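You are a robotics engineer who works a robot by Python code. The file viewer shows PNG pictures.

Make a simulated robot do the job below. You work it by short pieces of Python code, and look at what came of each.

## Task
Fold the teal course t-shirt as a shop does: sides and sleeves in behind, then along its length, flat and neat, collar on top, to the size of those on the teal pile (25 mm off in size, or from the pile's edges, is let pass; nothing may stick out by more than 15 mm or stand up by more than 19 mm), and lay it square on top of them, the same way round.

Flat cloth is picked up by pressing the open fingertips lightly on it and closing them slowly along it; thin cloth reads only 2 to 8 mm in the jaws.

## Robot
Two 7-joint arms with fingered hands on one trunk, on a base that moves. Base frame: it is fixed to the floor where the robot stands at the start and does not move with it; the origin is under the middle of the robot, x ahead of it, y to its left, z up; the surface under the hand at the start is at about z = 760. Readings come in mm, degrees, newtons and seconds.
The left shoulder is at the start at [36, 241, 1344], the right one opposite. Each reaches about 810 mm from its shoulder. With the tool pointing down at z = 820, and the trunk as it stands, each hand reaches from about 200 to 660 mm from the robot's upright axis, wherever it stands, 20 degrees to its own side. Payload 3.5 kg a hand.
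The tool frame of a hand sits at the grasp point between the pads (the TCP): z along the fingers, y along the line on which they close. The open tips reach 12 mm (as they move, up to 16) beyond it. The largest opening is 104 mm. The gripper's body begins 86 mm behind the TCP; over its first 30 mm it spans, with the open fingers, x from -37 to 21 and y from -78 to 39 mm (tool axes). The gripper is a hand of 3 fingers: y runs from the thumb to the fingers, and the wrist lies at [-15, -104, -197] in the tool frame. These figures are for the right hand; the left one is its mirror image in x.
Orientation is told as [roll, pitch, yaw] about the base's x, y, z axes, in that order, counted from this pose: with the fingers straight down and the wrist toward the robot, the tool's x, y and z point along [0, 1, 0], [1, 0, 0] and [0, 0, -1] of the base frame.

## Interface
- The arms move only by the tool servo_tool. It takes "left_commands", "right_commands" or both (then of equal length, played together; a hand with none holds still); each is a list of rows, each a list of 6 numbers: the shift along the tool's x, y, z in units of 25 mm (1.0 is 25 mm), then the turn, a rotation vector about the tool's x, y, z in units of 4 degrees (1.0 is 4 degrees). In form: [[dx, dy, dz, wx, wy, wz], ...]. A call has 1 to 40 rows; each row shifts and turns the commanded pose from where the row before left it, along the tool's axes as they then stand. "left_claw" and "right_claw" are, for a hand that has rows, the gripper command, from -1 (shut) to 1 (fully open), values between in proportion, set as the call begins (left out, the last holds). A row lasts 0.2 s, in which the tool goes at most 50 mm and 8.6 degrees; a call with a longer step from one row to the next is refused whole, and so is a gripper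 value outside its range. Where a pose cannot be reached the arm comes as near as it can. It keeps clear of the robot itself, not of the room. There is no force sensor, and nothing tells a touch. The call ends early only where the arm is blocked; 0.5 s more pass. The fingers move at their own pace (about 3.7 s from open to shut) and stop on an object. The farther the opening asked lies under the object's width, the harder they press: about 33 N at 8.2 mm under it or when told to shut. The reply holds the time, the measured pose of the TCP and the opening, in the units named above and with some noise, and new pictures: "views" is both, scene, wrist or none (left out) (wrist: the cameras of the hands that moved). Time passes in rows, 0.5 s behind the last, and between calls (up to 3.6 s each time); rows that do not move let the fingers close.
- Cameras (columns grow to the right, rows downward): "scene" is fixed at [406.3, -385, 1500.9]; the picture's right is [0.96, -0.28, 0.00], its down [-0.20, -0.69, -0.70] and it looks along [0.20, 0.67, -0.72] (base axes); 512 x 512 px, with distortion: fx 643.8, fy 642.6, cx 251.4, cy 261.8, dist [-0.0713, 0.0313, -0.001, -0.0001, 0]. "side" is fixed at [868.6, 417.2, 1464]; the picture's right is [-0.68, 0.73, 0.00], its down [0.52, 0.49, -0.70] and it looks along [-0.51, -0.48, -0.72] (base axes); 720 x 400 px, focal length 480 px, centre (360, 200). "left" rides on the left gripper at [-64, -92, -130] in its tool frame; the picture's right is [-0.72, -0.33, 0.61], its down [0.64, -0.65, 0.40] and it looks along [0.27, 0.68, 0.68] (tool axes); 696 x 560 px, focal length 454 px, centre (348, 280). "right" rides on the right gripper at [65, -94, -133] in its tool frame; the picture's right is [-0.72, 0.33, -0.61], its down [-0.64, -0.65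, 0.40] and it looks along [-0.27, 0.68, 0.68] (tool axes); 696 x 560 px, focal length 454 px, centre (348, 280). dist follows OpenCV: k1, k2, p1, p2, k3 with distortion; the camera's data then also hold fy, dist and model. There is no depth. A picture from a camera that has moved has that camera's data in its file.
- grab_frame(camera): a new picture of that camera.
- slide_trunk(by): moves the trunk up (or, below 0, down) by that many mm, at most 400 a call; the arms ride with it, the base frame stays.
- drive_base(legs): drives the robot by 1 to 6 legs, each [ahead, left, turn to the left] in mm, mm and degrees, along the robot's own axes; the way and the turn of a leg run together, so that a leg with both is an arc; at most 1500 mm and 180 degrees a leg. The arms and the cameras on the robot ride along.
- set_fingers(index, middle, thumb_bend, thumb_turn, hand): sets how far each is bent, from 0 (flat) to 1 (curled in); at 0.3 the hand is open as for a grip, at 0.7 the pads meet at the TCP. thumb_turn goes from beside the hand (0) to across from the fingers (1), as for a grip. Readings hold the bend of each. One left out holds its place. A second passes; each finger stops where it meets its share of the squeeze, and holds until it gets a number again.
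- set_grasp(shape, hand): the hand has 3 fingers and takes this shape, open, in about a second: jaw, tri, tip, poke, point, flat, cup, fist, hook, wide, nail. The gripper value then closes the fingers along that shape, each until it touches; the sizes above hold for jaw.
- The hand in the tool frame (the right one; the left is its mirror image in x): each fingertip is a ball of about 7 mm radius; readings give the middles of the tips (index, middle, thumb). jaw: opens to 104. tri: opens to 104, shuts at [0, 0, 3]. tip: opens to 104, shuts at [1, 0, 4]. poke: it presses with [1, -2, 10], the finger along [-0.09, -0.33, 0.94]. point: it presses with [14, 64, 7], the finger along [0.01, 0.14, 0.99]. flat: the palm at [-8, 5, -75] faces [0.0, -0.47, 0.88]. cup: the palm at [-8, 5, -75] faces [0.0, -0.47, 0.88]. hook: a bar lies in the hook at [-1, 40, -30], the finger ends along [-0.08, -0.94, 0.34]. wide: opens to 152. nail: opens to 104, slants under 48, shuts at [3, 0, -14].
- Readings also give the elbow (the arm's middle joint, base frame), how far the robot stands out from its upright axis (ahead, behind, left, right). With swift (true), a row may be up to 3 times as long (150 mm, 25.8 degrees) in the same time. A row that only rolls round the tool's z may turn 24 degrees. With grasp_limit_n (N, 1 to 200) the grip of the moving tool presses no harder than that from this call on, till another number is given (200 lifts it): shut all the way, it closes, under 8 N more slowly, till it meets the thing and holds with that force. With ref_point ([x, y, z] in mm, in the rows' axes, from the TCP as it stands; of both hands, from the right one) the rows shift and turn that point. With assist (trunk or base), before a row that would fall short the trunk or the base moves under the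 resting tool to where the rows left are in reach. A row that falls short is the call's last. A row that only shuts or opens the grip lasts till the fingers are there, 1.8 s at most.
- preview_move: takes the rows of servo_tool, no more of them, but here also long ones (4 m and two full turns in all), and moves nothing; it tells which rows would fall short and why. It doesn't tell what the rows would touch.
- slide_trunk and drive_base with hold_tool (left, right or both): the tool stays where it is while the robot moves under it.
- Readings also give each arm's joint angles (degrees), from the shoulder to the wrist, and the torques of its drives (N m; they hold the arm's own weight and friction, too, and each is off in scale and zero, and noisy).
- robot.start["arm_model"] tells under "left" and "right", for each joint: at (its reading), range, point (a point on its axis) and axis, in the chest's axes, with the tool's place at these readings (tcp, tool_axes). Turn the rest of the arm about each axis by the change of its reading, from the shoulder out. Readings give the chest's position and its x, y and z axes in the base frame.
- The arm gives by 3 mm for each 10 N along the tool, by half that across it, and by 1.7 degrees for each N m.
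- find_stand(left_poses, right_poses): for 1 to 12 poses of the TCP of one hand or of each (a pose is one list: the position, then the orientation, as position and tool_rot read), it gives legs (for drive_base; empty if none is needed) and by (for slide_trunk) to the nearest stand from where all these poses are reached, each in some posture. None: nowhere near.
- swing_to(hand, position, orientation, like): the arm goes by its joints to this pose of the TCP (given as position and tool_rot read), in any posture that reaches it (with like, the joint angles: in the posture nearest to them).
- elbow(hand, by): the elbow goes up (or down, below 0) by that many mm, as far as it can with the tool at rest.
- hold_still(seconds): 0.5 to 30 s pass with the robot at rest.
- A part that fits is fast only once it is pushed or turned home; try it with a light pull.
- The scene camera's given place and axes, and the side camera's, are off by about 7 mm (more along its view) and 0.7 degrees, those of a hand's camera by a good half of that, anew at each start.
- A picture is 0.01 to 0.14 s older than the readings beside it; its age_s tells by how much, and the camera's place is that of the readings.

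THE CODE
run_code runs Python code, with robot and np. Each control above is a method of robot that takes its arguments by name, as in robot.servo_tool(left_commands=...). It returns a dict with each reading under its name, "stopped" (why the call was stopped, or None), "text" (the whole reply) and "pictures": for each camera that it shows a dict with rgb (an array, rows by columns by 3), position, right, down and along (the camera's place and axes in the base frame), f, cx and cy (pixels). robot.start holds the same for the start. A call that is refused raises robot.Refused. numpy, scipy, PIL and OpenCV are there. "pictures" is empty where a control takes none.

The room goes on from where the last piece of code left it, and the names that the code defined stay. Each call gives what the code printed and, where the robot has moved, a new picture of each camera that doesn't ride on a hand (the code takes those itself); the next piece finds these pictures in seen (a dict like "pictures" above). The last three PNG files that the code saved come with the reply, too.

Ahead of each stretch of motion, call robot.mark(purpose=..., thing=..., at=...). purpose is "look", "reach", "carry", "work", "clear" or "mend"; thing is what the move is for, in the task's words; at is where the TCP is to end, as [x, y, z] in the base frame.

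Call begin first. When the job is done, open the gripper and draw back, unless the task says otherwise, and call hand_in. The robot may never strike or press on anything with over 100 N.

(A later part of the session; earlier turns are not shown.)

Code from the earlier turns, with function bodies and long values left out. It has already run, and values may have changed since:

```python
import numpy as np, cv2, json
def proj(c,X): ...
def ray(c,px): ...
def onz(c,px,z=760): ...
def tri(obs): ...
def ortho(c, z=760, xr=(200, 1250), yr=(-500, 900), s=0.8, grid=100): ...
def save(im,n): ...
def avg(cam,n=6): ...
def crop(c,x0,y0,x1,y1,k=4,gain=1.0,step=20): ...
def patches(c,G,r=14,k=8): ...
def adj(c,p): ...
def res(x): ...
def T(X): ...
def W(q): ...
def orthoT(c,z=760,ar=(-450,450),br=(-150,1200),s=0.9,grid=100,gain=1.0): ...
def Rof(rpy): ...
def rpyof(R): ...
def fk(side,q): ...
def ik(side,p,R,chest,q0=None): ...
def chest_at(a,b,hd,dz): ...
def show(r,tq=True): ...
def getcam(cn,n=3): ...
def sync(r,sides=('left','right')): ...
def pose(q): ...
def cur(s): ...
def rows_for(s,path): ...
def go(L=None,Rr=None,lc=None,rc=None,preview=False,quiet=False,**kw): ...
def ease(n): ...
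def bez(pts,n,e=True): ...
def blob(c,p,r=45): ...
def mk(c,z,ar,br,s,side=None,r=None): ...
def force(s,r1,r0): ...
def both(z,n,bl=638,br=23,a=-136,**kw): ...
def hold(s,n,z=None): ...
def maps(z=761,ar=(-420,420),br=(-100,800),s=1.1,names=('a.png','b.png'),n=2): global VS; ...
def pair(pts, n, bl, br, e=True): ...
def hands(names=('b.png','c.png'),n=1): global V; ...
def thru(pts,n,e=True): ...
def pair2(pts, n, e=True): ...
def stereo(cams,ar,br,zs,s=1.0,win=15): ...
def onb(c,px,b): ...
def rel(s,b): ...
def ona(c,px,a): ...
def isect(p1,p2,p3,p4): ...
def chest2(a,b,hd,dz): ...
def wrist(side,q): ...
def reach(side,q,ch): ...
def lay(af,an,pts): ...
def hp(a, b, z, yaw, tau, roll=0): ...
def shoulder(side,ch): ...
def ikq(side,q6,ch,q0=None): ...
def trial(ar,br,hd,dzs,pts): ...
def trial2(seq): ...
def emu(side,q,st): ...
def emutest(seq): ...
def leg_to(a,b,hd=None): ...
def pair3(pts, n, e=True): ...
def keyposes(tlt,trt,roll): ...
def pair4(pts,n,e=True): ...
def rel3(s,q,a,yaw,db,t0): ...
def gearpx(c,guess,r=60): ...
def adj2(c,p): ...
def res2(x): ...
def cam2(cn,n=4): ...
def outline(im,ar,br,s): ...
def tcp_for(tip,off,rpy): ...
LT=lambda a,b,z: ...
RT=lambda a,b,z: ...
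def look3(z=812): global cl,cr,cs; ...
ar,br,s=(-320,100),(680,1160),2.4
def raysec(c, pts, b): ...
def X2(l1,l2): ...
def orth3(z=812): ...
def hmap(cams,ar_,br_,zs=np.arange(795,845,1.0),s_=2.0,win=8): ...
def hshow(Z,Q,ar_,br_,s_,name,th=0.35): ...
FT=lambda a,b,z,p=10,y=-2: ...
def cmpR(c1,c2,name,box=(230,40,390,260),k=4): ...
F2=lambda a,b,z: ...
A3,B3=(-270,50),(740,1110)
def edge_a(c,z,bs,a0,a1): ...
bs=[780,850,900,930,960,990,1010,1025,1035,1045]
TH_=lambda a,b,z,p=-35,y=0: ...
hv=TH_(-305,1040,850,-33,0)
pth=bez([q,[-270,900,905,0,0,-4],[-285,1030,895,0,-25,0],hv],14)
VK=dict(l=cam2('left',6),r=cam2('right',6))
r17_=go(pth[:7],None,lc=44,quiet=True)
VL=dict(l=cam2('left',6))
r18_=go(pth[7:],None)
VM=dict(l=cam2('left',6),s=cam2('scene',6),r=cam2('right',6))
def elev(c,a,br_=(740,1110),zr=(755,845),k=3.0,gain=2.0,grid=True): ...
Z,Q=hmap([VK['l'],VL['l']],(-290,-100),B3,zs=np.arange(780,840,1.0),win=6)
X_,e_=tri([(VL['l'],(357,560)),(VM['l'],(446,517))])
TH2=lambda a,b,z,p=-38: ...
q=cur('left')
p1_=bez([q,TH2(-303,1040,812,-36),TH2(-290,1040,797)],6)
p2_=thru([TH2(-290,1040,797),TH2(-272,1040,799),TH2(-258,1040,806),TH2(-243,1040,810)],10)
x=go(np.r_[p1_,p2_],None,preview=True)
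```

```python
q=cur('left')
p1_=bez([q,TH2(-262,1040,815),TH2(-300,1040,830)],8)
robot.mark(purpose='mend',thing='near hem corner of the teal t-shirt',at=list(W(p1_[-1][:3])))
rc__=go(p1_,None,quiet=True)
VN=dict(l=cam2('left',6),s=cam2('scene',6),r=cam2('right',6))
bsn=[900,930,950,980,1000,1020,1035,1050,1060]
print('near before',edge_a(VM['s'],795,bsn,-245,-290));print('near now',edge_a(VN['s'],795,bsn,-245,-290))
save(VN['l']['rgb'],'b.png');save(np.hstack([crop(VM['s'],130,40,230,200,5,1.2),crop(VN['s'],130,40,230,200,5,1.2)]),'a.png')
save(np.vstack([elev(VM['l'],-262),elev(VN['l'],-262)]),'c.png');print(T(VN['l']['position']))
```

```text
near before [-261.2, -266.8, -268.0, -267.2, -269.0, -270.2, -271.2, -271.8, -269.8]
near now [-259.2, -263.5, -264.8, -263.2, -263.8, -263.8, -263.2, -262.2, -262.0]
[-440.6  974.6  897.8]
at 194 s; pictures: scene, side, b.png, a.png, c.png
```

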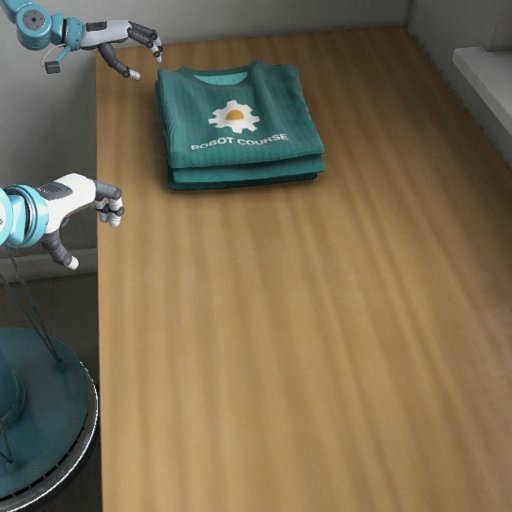

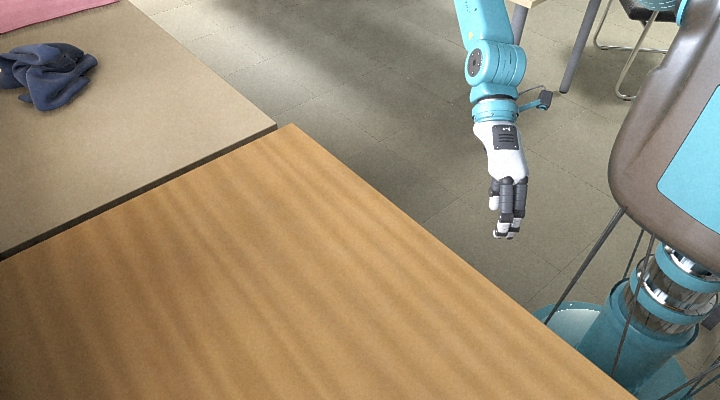

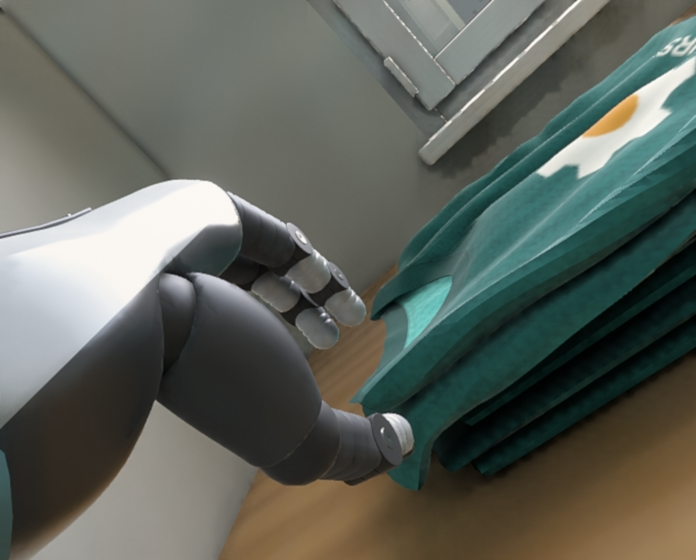

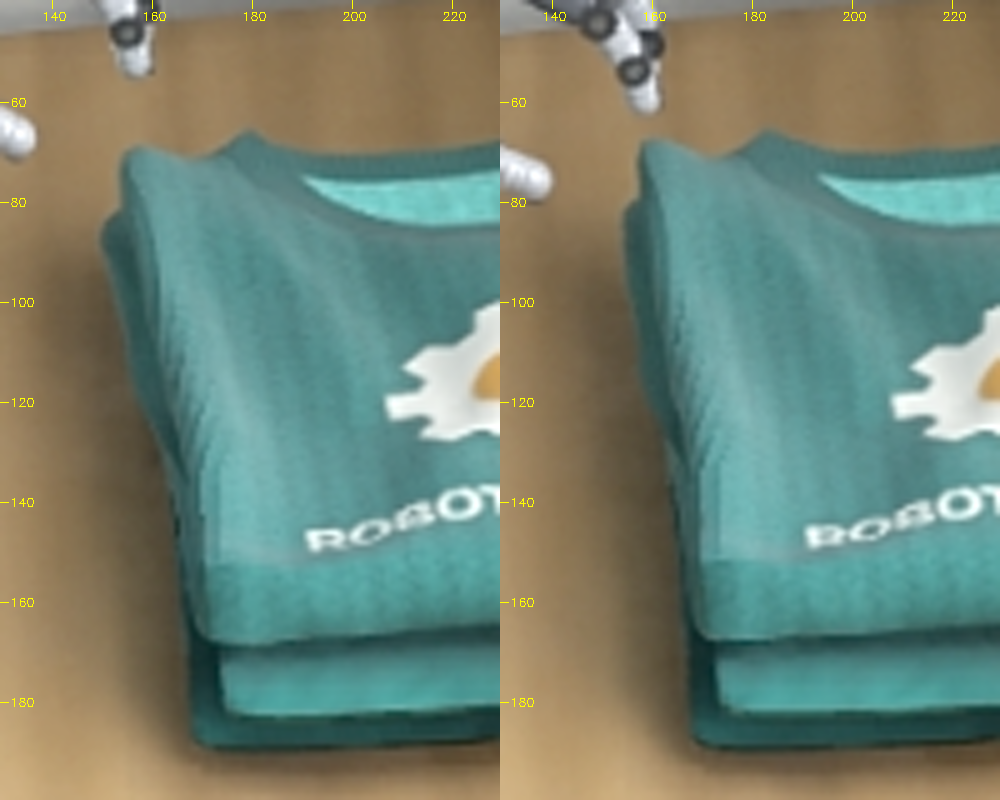

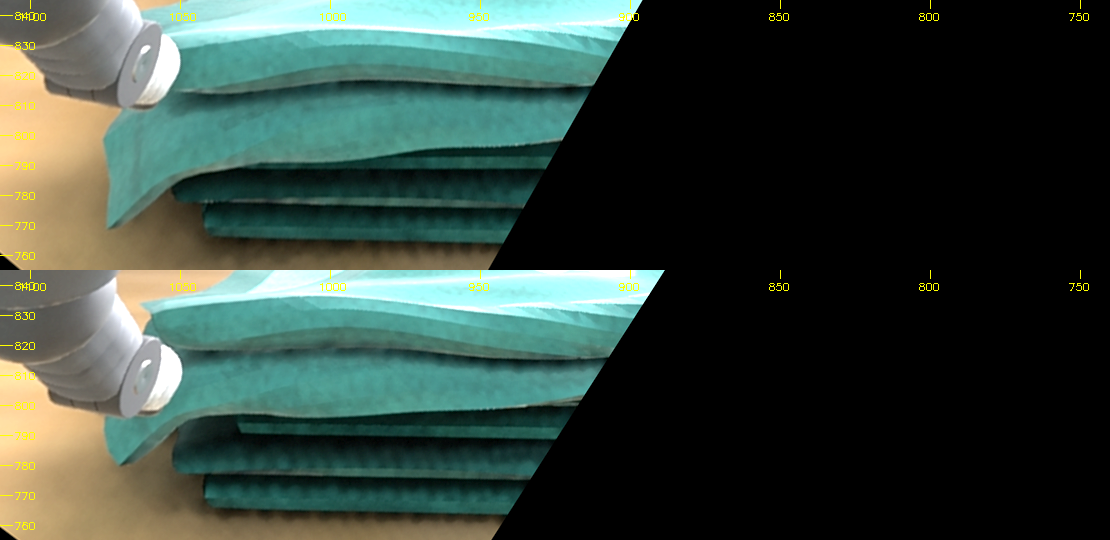

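```python
for n,Vv in(('M',VM),('N',VN)): print(n,edge_a(Vv['s'],820,bs,0,55))
a1=crop(VM['s'],140,45,340,200,5,1.2);a2=crop(VN['s'],140,45,340,200,5,1.2)
d=np.dstack([a1[...,1],a2[...,1],a2[...,1]]);save(d,'a.png')
a1=crop(VM['r'],100,0,450,300,3,1.2);a2=crop(VN['r'],100,0,450,300,3,1.2)
save(np.dstack([a1[...,1],a2[...,1],a2[...,1]]),'b.png')
save(outline(orthoT(VN['s'],789,ar,br,s,50,1.3),ar,br,s),'c.png')
```

```text
M [20.0, 16.8, 18.2, 17.2, 21.8, 22.0, 25.5, 28.5, 28.8, 22.5]
N [20.2, 19.2, 21.2, 22.5, 27.2, 28.5, 33.5, 36.5, 32.5, 27.0]
at 194 s; pictures: a.png, b.png, c.png
```

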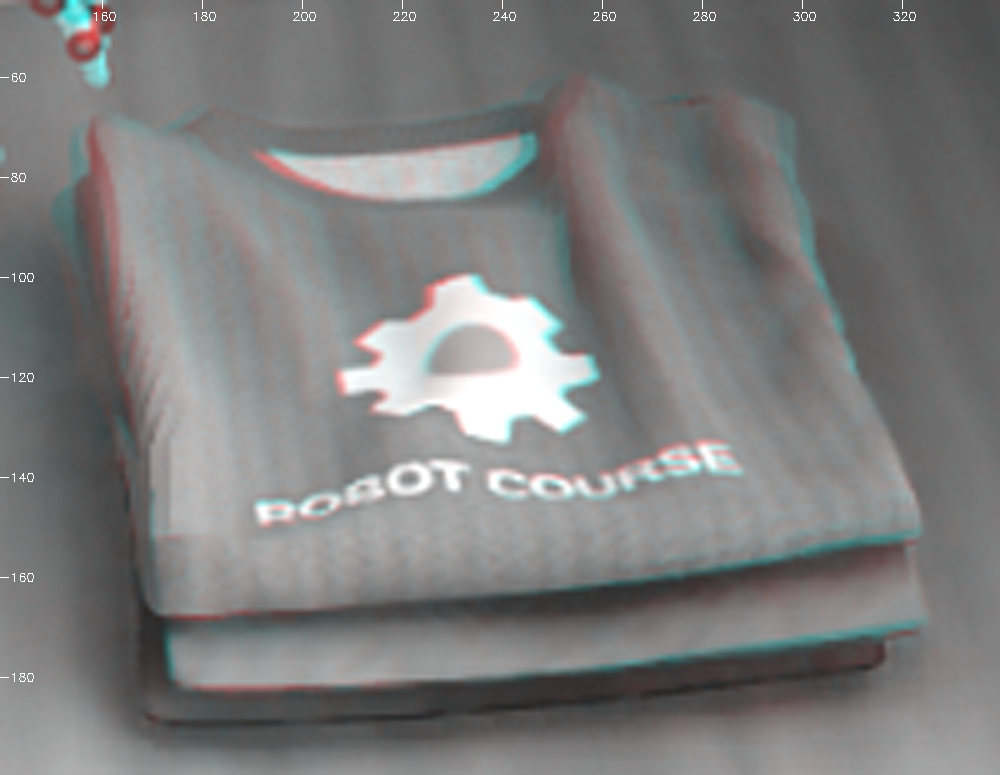

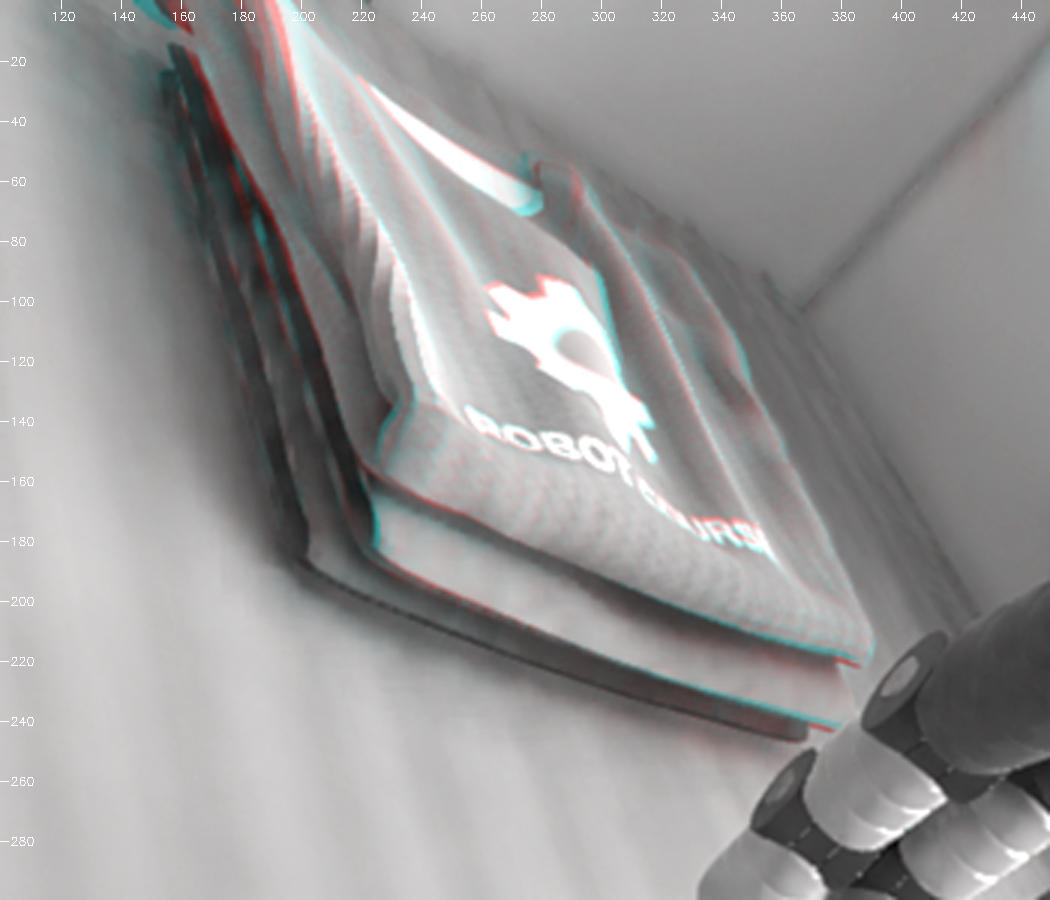

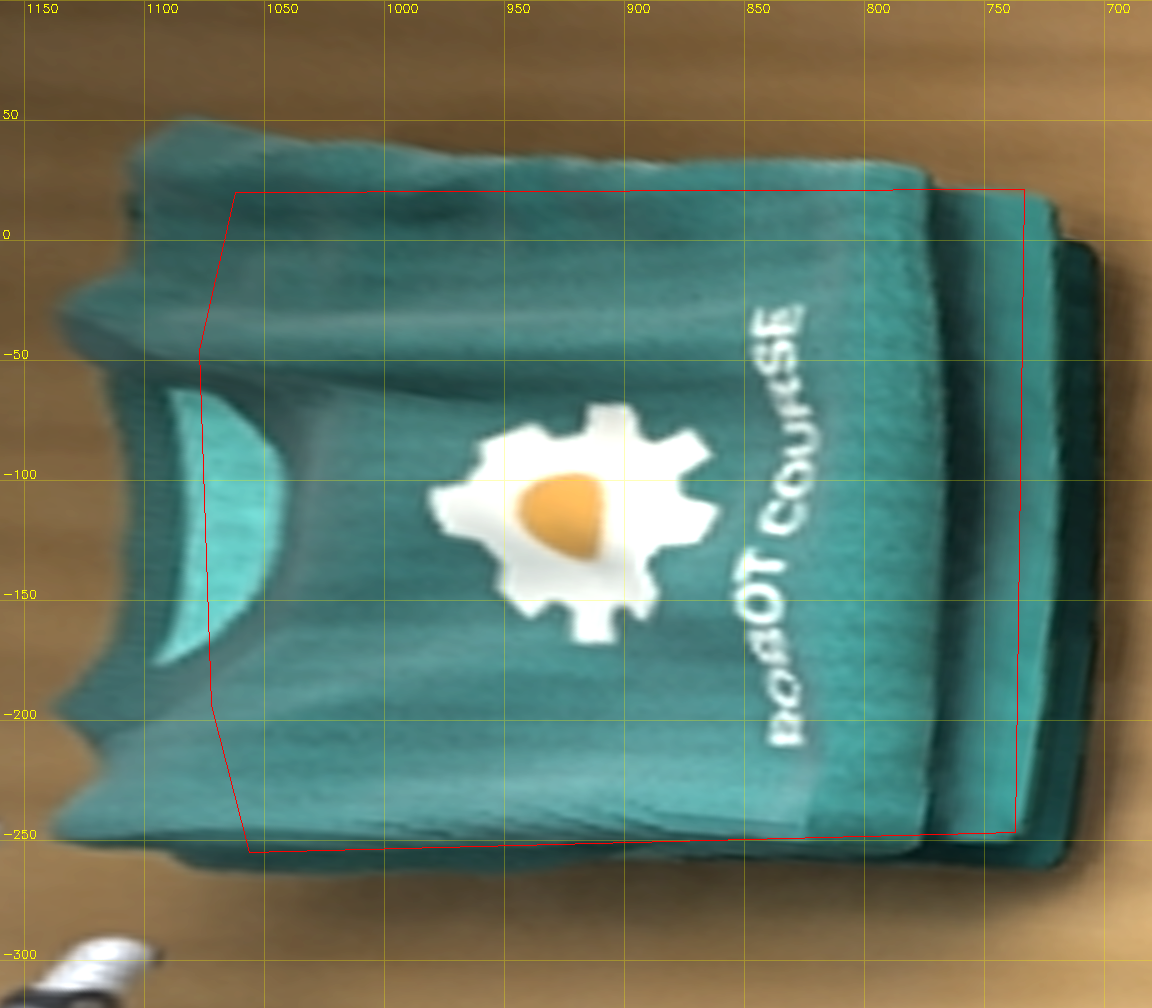

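```python
F3=lambda a,b,z,p=6,y=-2:FT(a,b,z,p,y)
q=cur('left')
p1_=bez([q,[-275,1035,895,0,-22,0],F3(-203,1005,880,0),F3(-200,1000,830)],14)
p2_=bez([F3(-200,1000,830),F3(-200,1000,819)],4)
x=go(np.r_[p1_,p2_],None,preview=True)
if 'every row' in x['text']:
    robot.mark(purpose='mend',thing='near hem edge of the teal t-shirt',at=list(W(p2_[-1][:3])))
    ra_=go(p1_,None,lc=92);print(T(ra_['left_elbow']))
    rb_=go(p2_,None);print(T(rb_['left_elbow']),force('left',rb_,ra_))
    cl=cam2('left',2);cs=cam2('scene',4);cr=cam2('right',2)
    save(crop(cr,100,0,450,300,3,1.2),'a.png');save(cl['rgb'],'b.png');save(crop(cs,110,30,340,200,5,1.2),'c.png')
```

```text
every row is in reach
left fingertips at the last pose, as now bent (base frame): [[581.0, 750.0, 820.0], [584.0, 767.0, 820.0], [524.0, 765.0, 829.0]]
t 197.7 stopped None base [53.8, 493.9, -6.8]
left T [-249.9 1000.8  838. ] rot [-0.1, 5.8, -8.4] gap 90.0 tips [[-5.3, 53.7, 4.5], [10.8, 52.7, 4.3], [-0.1, -53.9, 2.8]]
   q [66.6, 67.3, -87.1, 110.8, 41.7, -51.4, 58.8] tq [8.16, 4.66, 5.65, 1.92, -0.42, 0.17, 0.08]
right T [-372.6  462.2  930.7] rot [-0.1, -15.1, 41.8] gap 59.9 tips [[6.3, 37.2, 4.6], [-9.7, 37.4, 3.8], [0.8, -38.1, 2.5]]
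   q [39.2, 89.0, -63.8, 140.0, 49.1, -19.8, 18.3] tq [3.05, 6.56, 5.01, 2.51, -0.07, 0.63, 0.08]
left err [ 1.6  1.7 -1.8]
[-530.4 1191.1 1145. ]
t 198.8 stopped None base [53.8, 493.9, -6.8]
left T [-250.1 1001.1  827.4] rot [0.0, 5.8, -8.4] gap 90.0 tips [[-5.3, 53.7, 4.5], [10.8, 52.7, 4.3], [-0.1, -53.9, 2.8]]
   q [65.3, 66.6, -87.3, 109.6, 40.2, -50.2, 59.5] tq [8.21, 3.71, 5.19, 1.59, -0.39, 0.37, 0.06]
right T [-372.6  462.2  930.7] rot [-0.1, -15.1, 41.8] gap 59.9 tips [[6.3, 37.2, 4.6], [-9.7, 37.4, 3.8], [0.8, -38.1, 2.5]]
   q [39.2, 89.0, -63.8, 140.0, 49.1, -19.8, 18.3] tq [3.04, 6.72, 4.93, 2.19, 0.02, 0.64, 0.09]
left err [ 1.4  2.  -1.4]
[-529.2 1189.2 1140. ] [-1.9  1.   2.6]
at 199 s; pictures: scene, side, a.png, b.png, c.png
```

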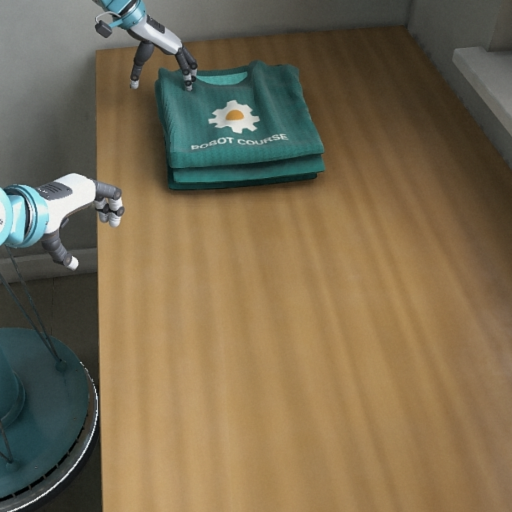

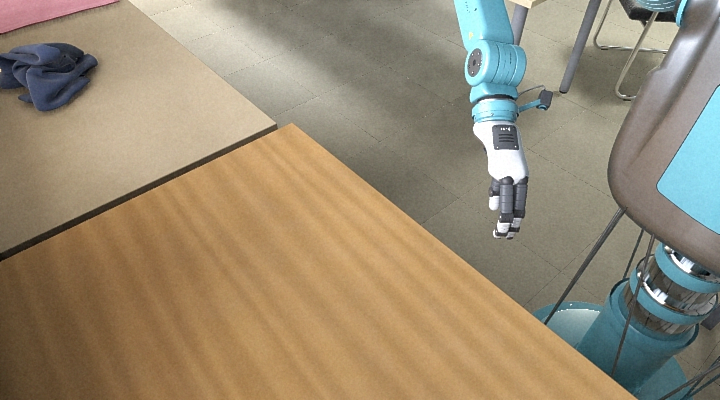

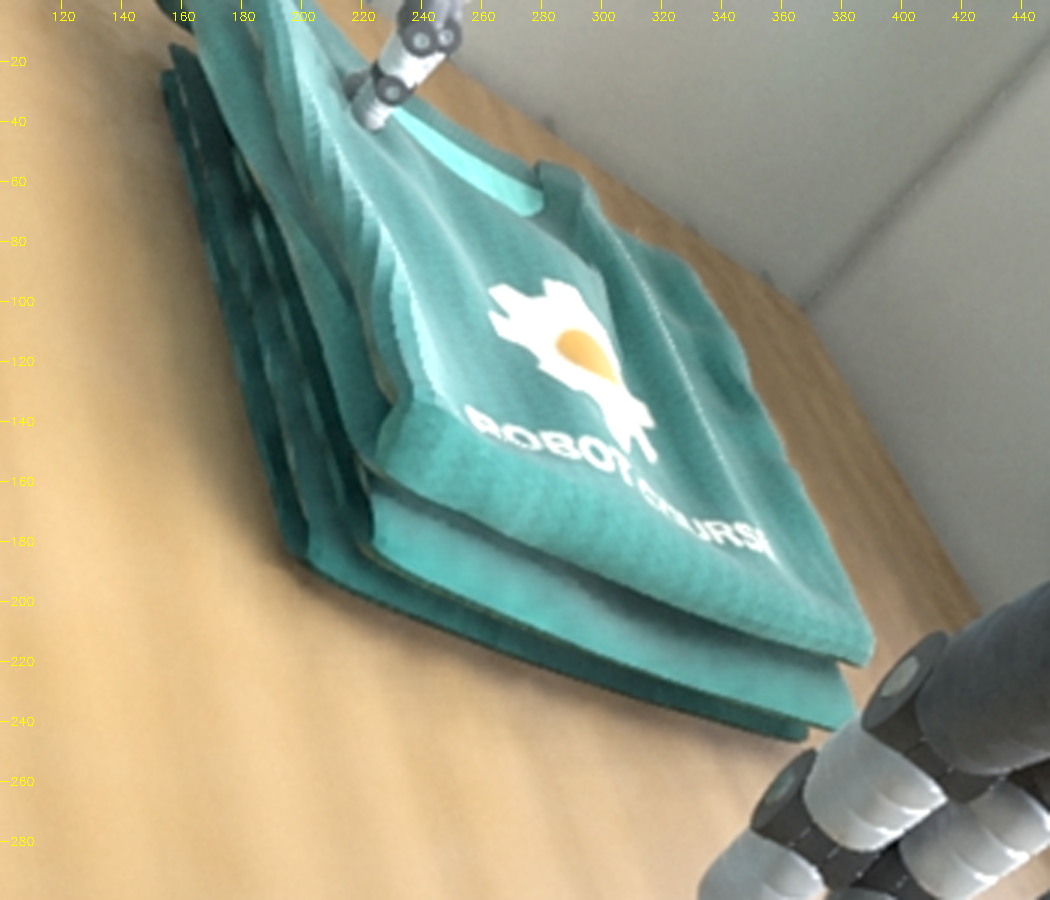

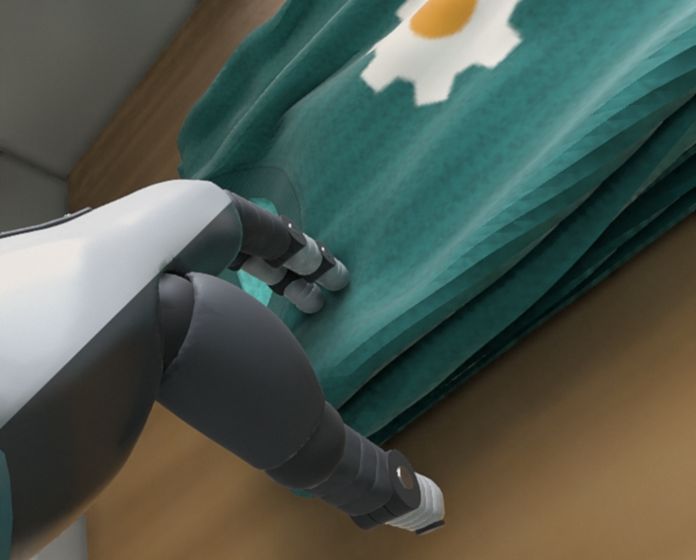

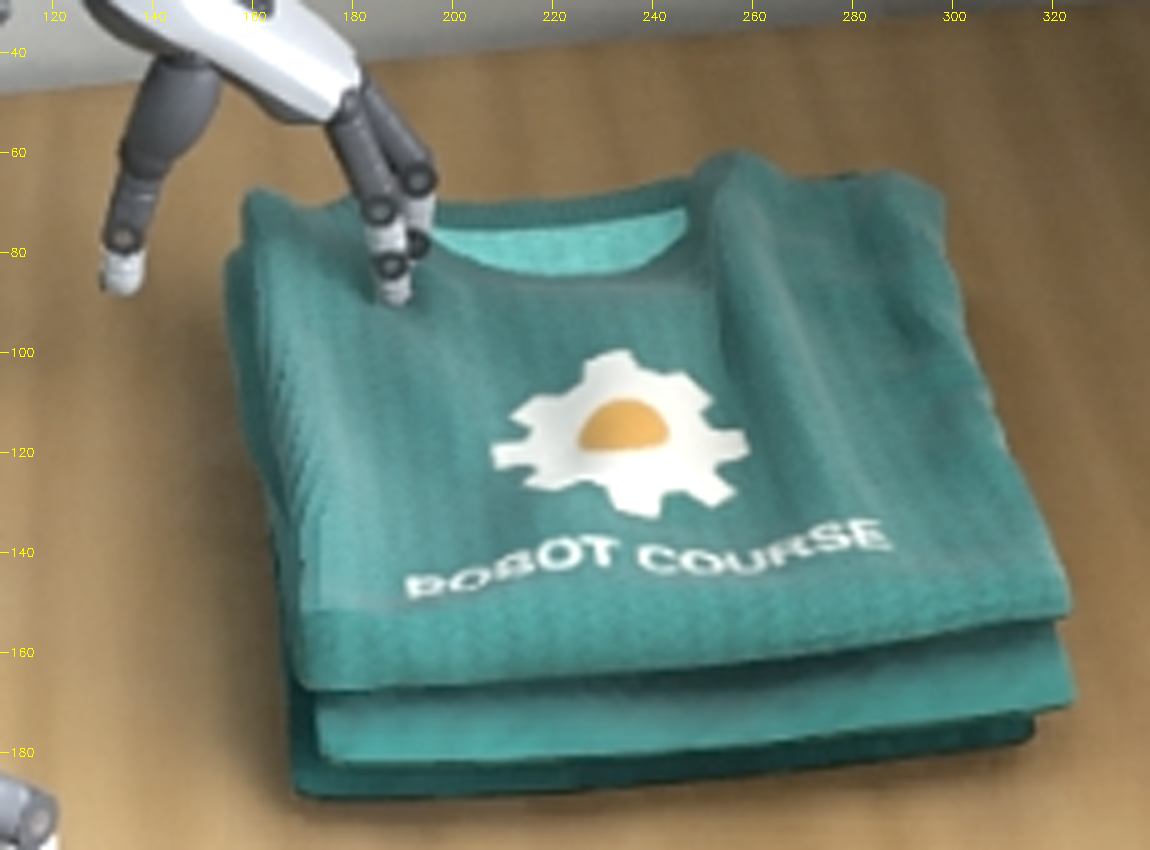

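```python
q=cur('left')
rc__=go(bez([q,q+[0,0,-2.5,0,0,0]],2),None,quiet=True);print(T(rc__['left_position']),force('left',rc__,ra_),rc__['left_fingertips'])
Fz=force('left',rc__,ra_)[2]
if Fz<9:
    q=cur('left')
    rd_=go(bez([q,q+[10,0,0,0,0,0]],6),None,quiet=True);print(T(rd_['left_position']),force('left',rd_,ra_),rd_['left_fingertips'])
VO=dict(l=cam2('left',2),s=cam2('scene',6),r=cam2('right',2))
print('near N',edge_a(VN['s'],795,bsn,-245,-290));print('near O',edge_a(VO['s'],795,bsn,-243,-285))
for n,Vv in(('N',VN),('O',VO)): print(n,edge_a(Vv['s'],820,bs,0,55))
def diffim(c1,c2,box,k,name):
    a1=crop(c1,*box,k,1.2);a2=crop(c2,*box,k,1.2);save(np.dstack([a1[...,1],a2[...,1],a2[...,1]]),name)
diffim(VN['s'],VO['s'],(140,45,340,200),5,'a.png');save(VO['l']['rgb'],'b.png');save(crop(VO['r'],100,0,450,300,3,1.2),'c.png')
```

```text
[-250.1 1001.   825.4] [-1.9  0.9  3.3] [[-5.3, 53.7, 4.5], [10.8, 52.7, 4.3], [-0.1, -53.9, 2.8]]
[-240.5 1000.5  825.2] [-2.8  0.9  3.2] [[-5.3, 53.7, 4.5], [10.8, 52.7, 4.3], [-0.1, -53.9, 2.8]]
near N [-259.2, -263.5, -264.8, -263.2, -263.8, -263.8, -263.2, -262.2, -262.0]
near O [-258.5, -263.0, -264.0, -263.5, -263.5, -264.0, -263.2, -262.5, -261.8]
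N [20.2, 19.2, 21.2, 22.5, 27.2, 28.5, 33.5, 36.5, 32.5, 27.0]
O [20.2, 19.5, 21.5, 22.8, 27.2, 28.2, 33.5, 36.8, 33.0, 27.0]
at 201 s; pictures: scene, side, a.png, b.png, c.png
```

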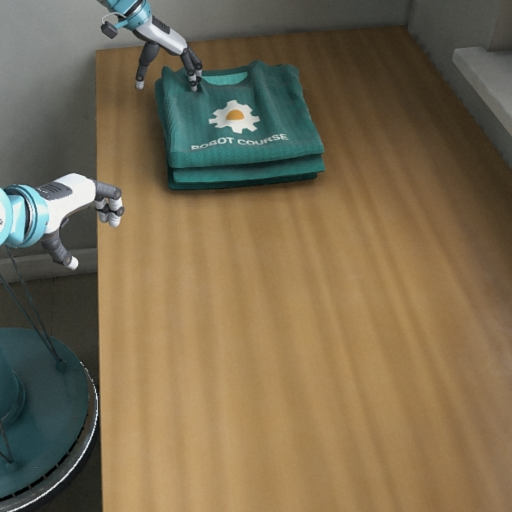

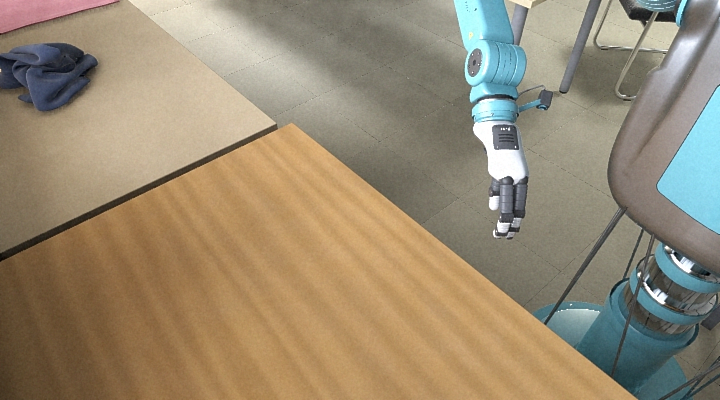

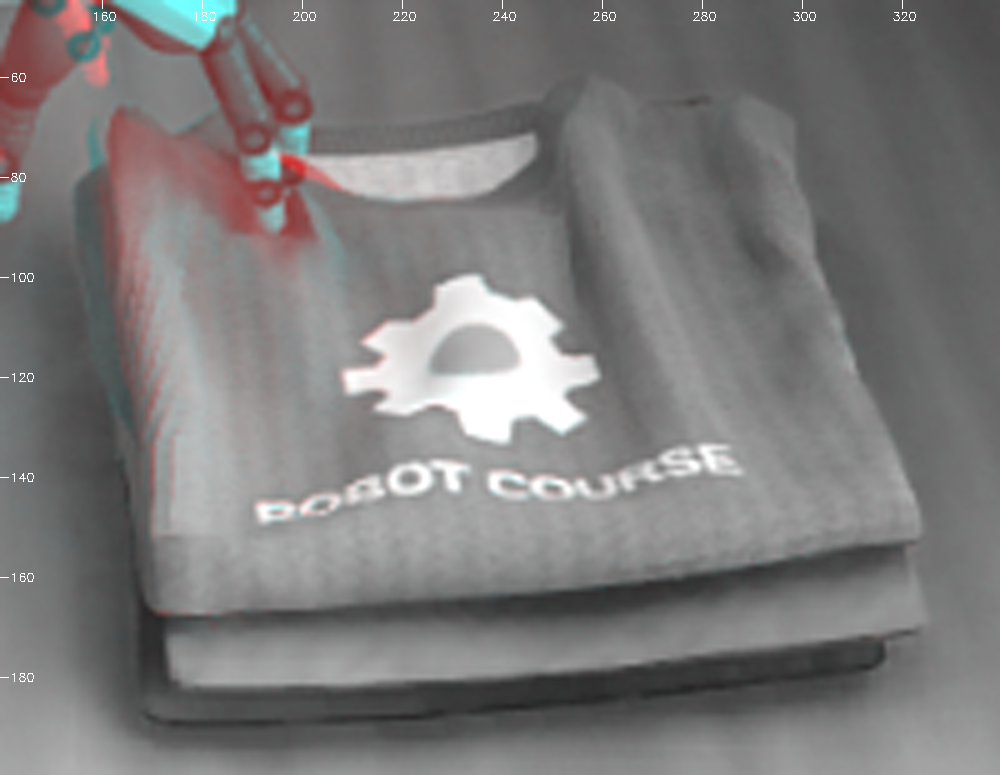

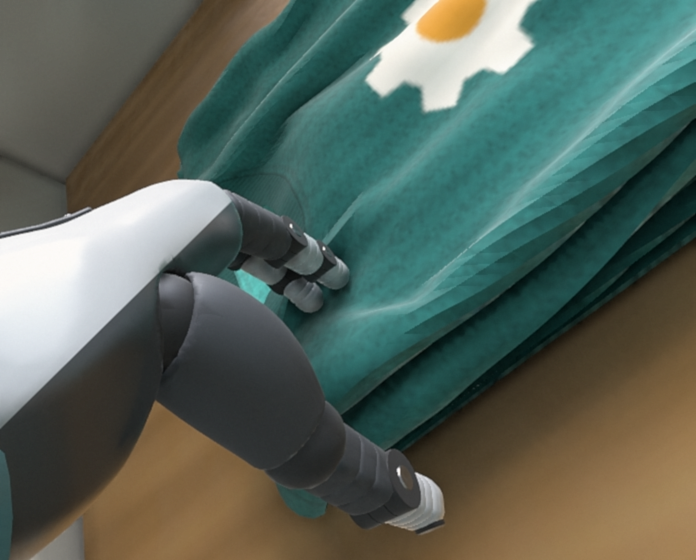

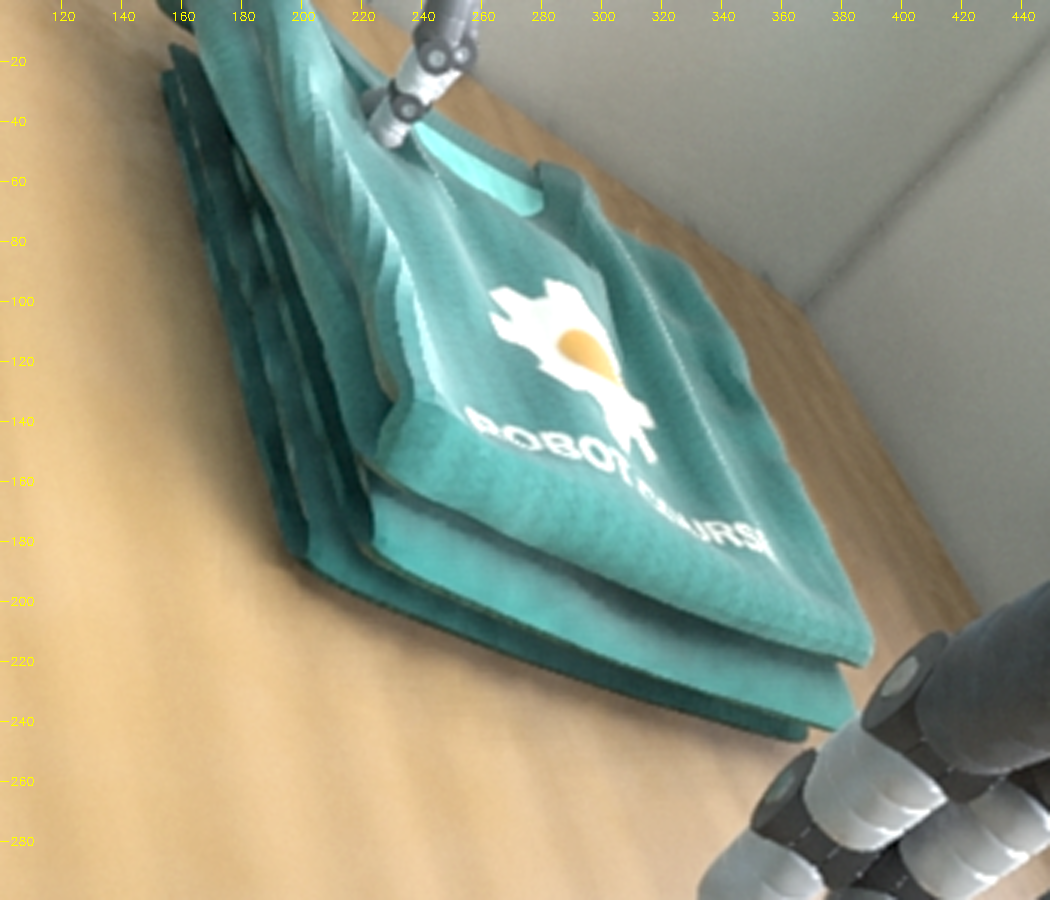

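```python
ref=rd_
for i in range(4):
    q=cur('left')
    re_=go(np.array([q+[0,0,-2,0,0,0]]),None,quiet=True);F=force('left',re_,ref)
    print(T(re_['left_position']),T(re_['left_position'])-cur('left')[:3],F,re_['left_fingertips'])
    if F[2]>2.5 or (T(re_['left_position'])-cur('left')[:3])[2]>-0.1: break
cl=cam2('left',2);save(cl['rgb'],'b.png')
```

```text
[-240.6 1000.5  824.1] [ 0.9  1.4 -0.2] [ 1.3 -0.3 -0.3] [[-5.3, 53.7, 4.5], [10.8, 52.7, 4.3], [-0.1, -53.9, 2.8]]
[-240.3 1000.2  823.1] [1.2 1.2 0.8] [ 1.4 -0.2  1.8] [[-5.3, 53.7, 4.5], [10.8, 52.7, 4.3], [-0.1, -53.9, 2.8]]
at 203 s; pictures: scene, side, b.png
```

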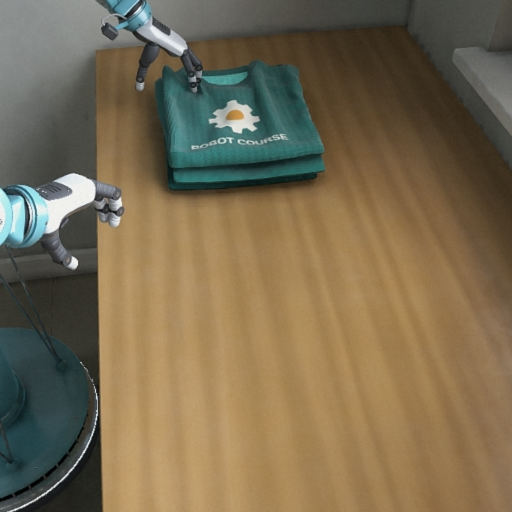

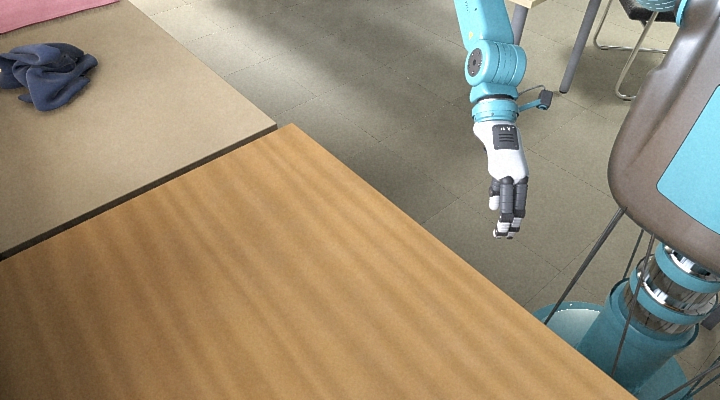

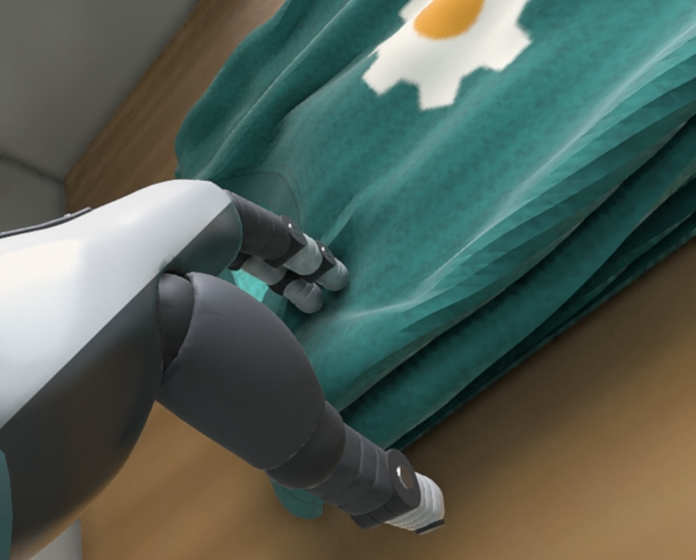

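```python
q=cur('left')
rf_=go(bez([q,q+[7,0,0.5,0,0,0]],5),None,quiet=True);print(T(rf_['left_position']),T(rf_['left_position'])-cur('left')[:3],force('left',rf_,ref),rf_['left_fingertips'])
VP=dict(l=cam2('left',2),s=cam2('scene',6),r=cam2('right',2))
print('near O',edge_a(VO['s'],795,bsn,-243,-285));print('near P',edge_a(VP['s'],795,bsn,-240,-285))
for n,Vv in(('O',VO),('P',VP)): print(n,edge_a(Vv['s'],820,bs,0,55))
diffim(VO['s'],VP['s'],(140,45,340,200),5,'a.png');save(VP['l']['rgb'],'b.png');diffim(VO['r'],VP['r'],(100,0,450,300),3,'c.png')
```

```text
[-234.  1000.5  822.7] [ 0.5  1.4 -0.1] [-0.5 -0.4  1.8] [[-5.3, 53.7, 4.5], [10.8, 52.7, 4.3], [-0.1, -53.9, 2.8]]
near O [-258.5, -263.0, -264.0, -263.5, -263.5, -264.0, -263.2, -262.5, -261.8]
near P [-258.2, -262.2, -263.8, -263.2, -263.5, -263.8, -263.0, -262.8, -262.0]
O [20.2, 19.5, 21.5, 22.8, 27.2, 28.2, 33.5, 36.8, 33.0, 27.0]
P [20.2, 19.5, 21.0, 23.0, 27.0, 28.5, 33.5, 36.5, 33.0, 27.0]
at 204 s; pictures: scene, side, a.png, b.png, c.png
```

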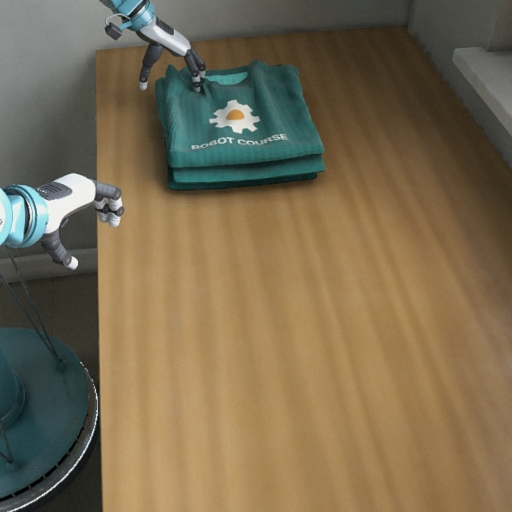

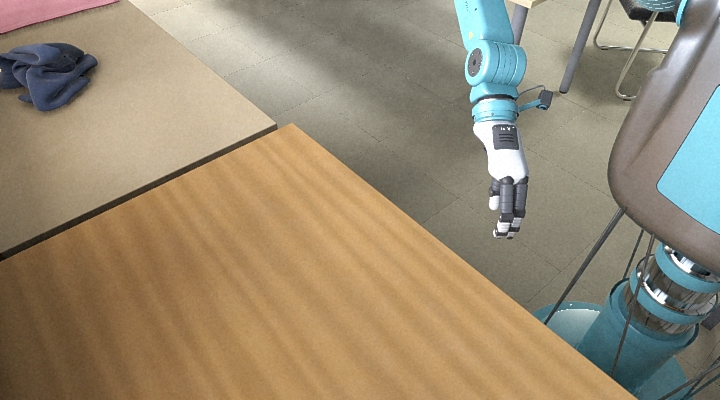

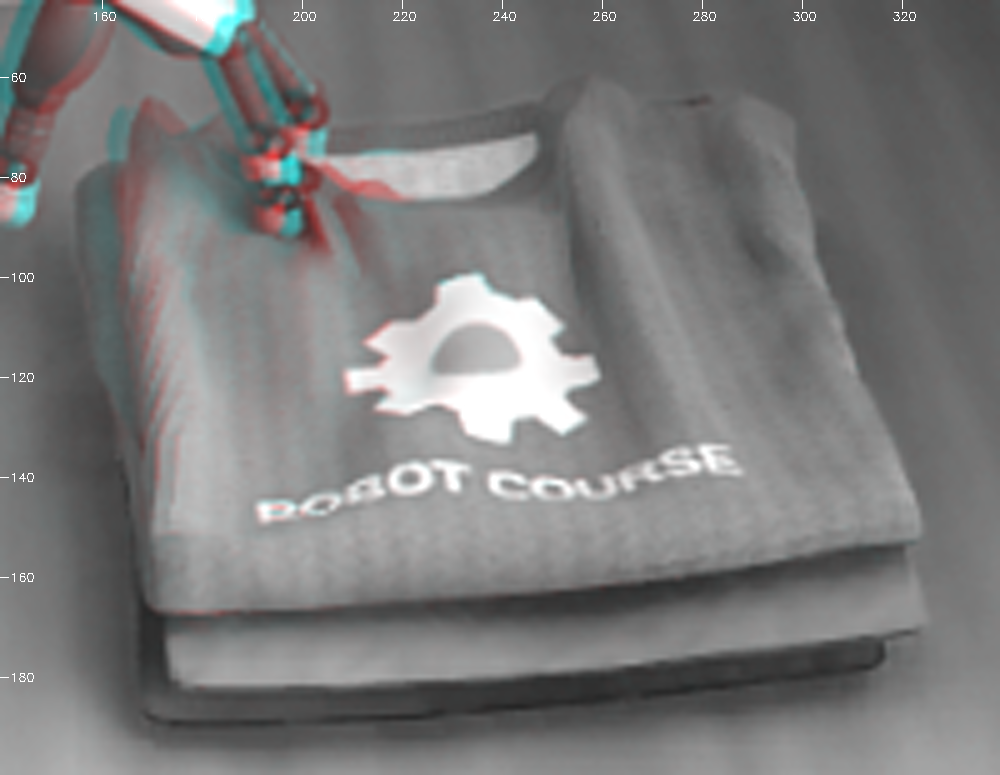

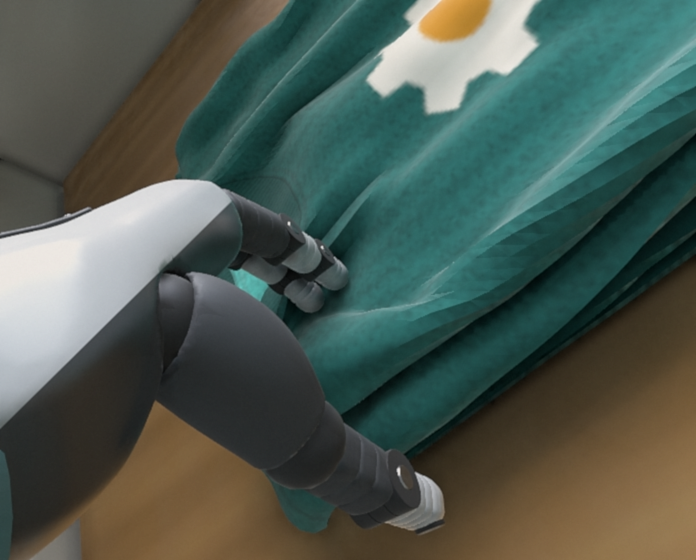

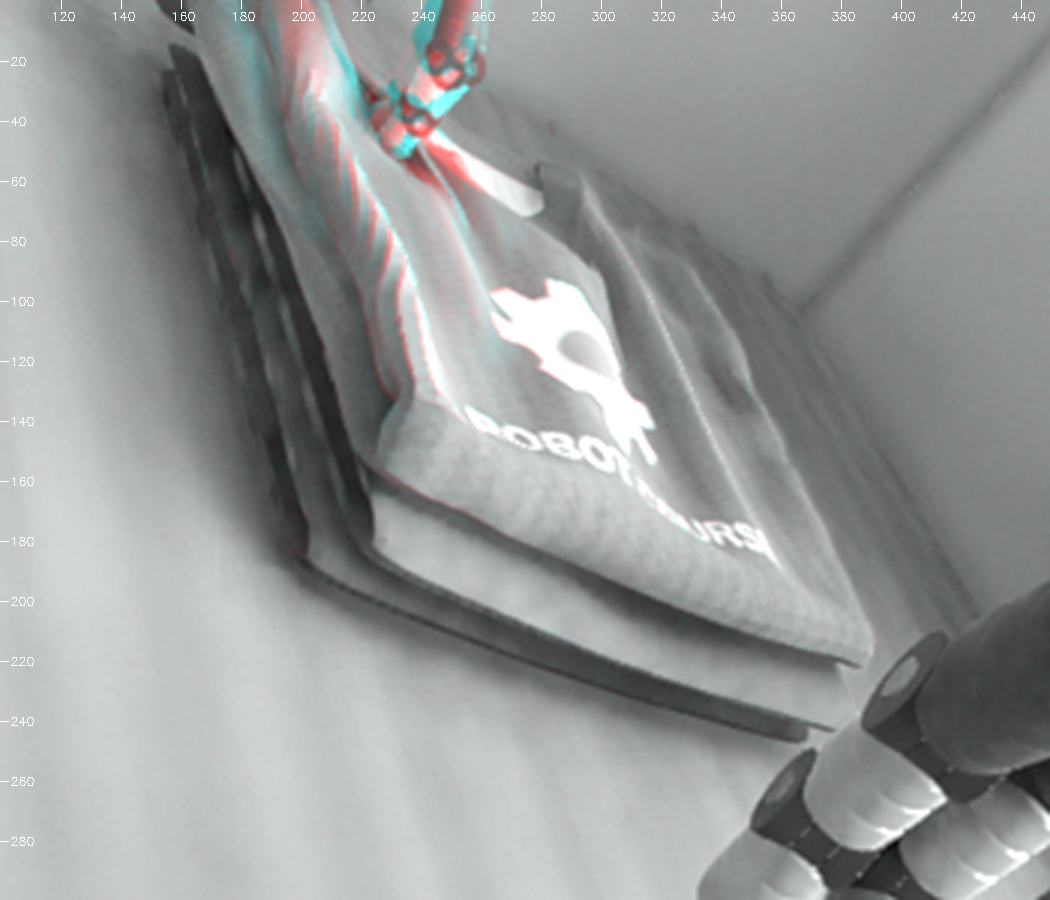

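```python
q=cur('left')
p1_=thru([q,q+[-4,0,3,0,0,0],q+[-16,0,5,0,0,0],q+[-27,0,6,0,0,0]],10)
robot.mark(purpose='mend',thing='top layer of the teal t-shirt',at=list(W(p1_[-1][:3])))
rg_=go(p1_,None,quiet=True);print(T(rg_['left_position']),force('left',rg_,ref))
VQ=dict(l=cam2('left',2),s=cam2('scene',6),r=cam2('right',2))
print('near Q',edge_a(VQ['s'],795,bsn,-240,-285))
for n,Vv in(('P',VP),('Q',VQ)): print(n,edge_a(Vv['s'],820,bs,0,55))
save(crop(VQ['s'],130,40,340,200,5,1.2),'a.png');save(VQ['l']['rgb'],'b.png');diffim(VN['r'],VQ['r'],(100,0,450,300),3,'c.png')
```

```text
[-260.8 1001.   828. ] [ 2.8 -0.5 -2. ]
near Q [-257.5, -263.2, -264.2, -263.2, -263.5, -263.5, -263.8, -263.2, -262.5]
P [20.2, 19.5, 21.0, 23.0, 27.0, 28.5, 33.5, 36.5, 33.0, 27.0]
Q [20.5, 19.2, 21.0, 23.2, 27.2, 28.5, 33.5, 36.0, 32.8, 26.8]
at 207 s; pictures: scene, side, a.png, b.png, c.png
```

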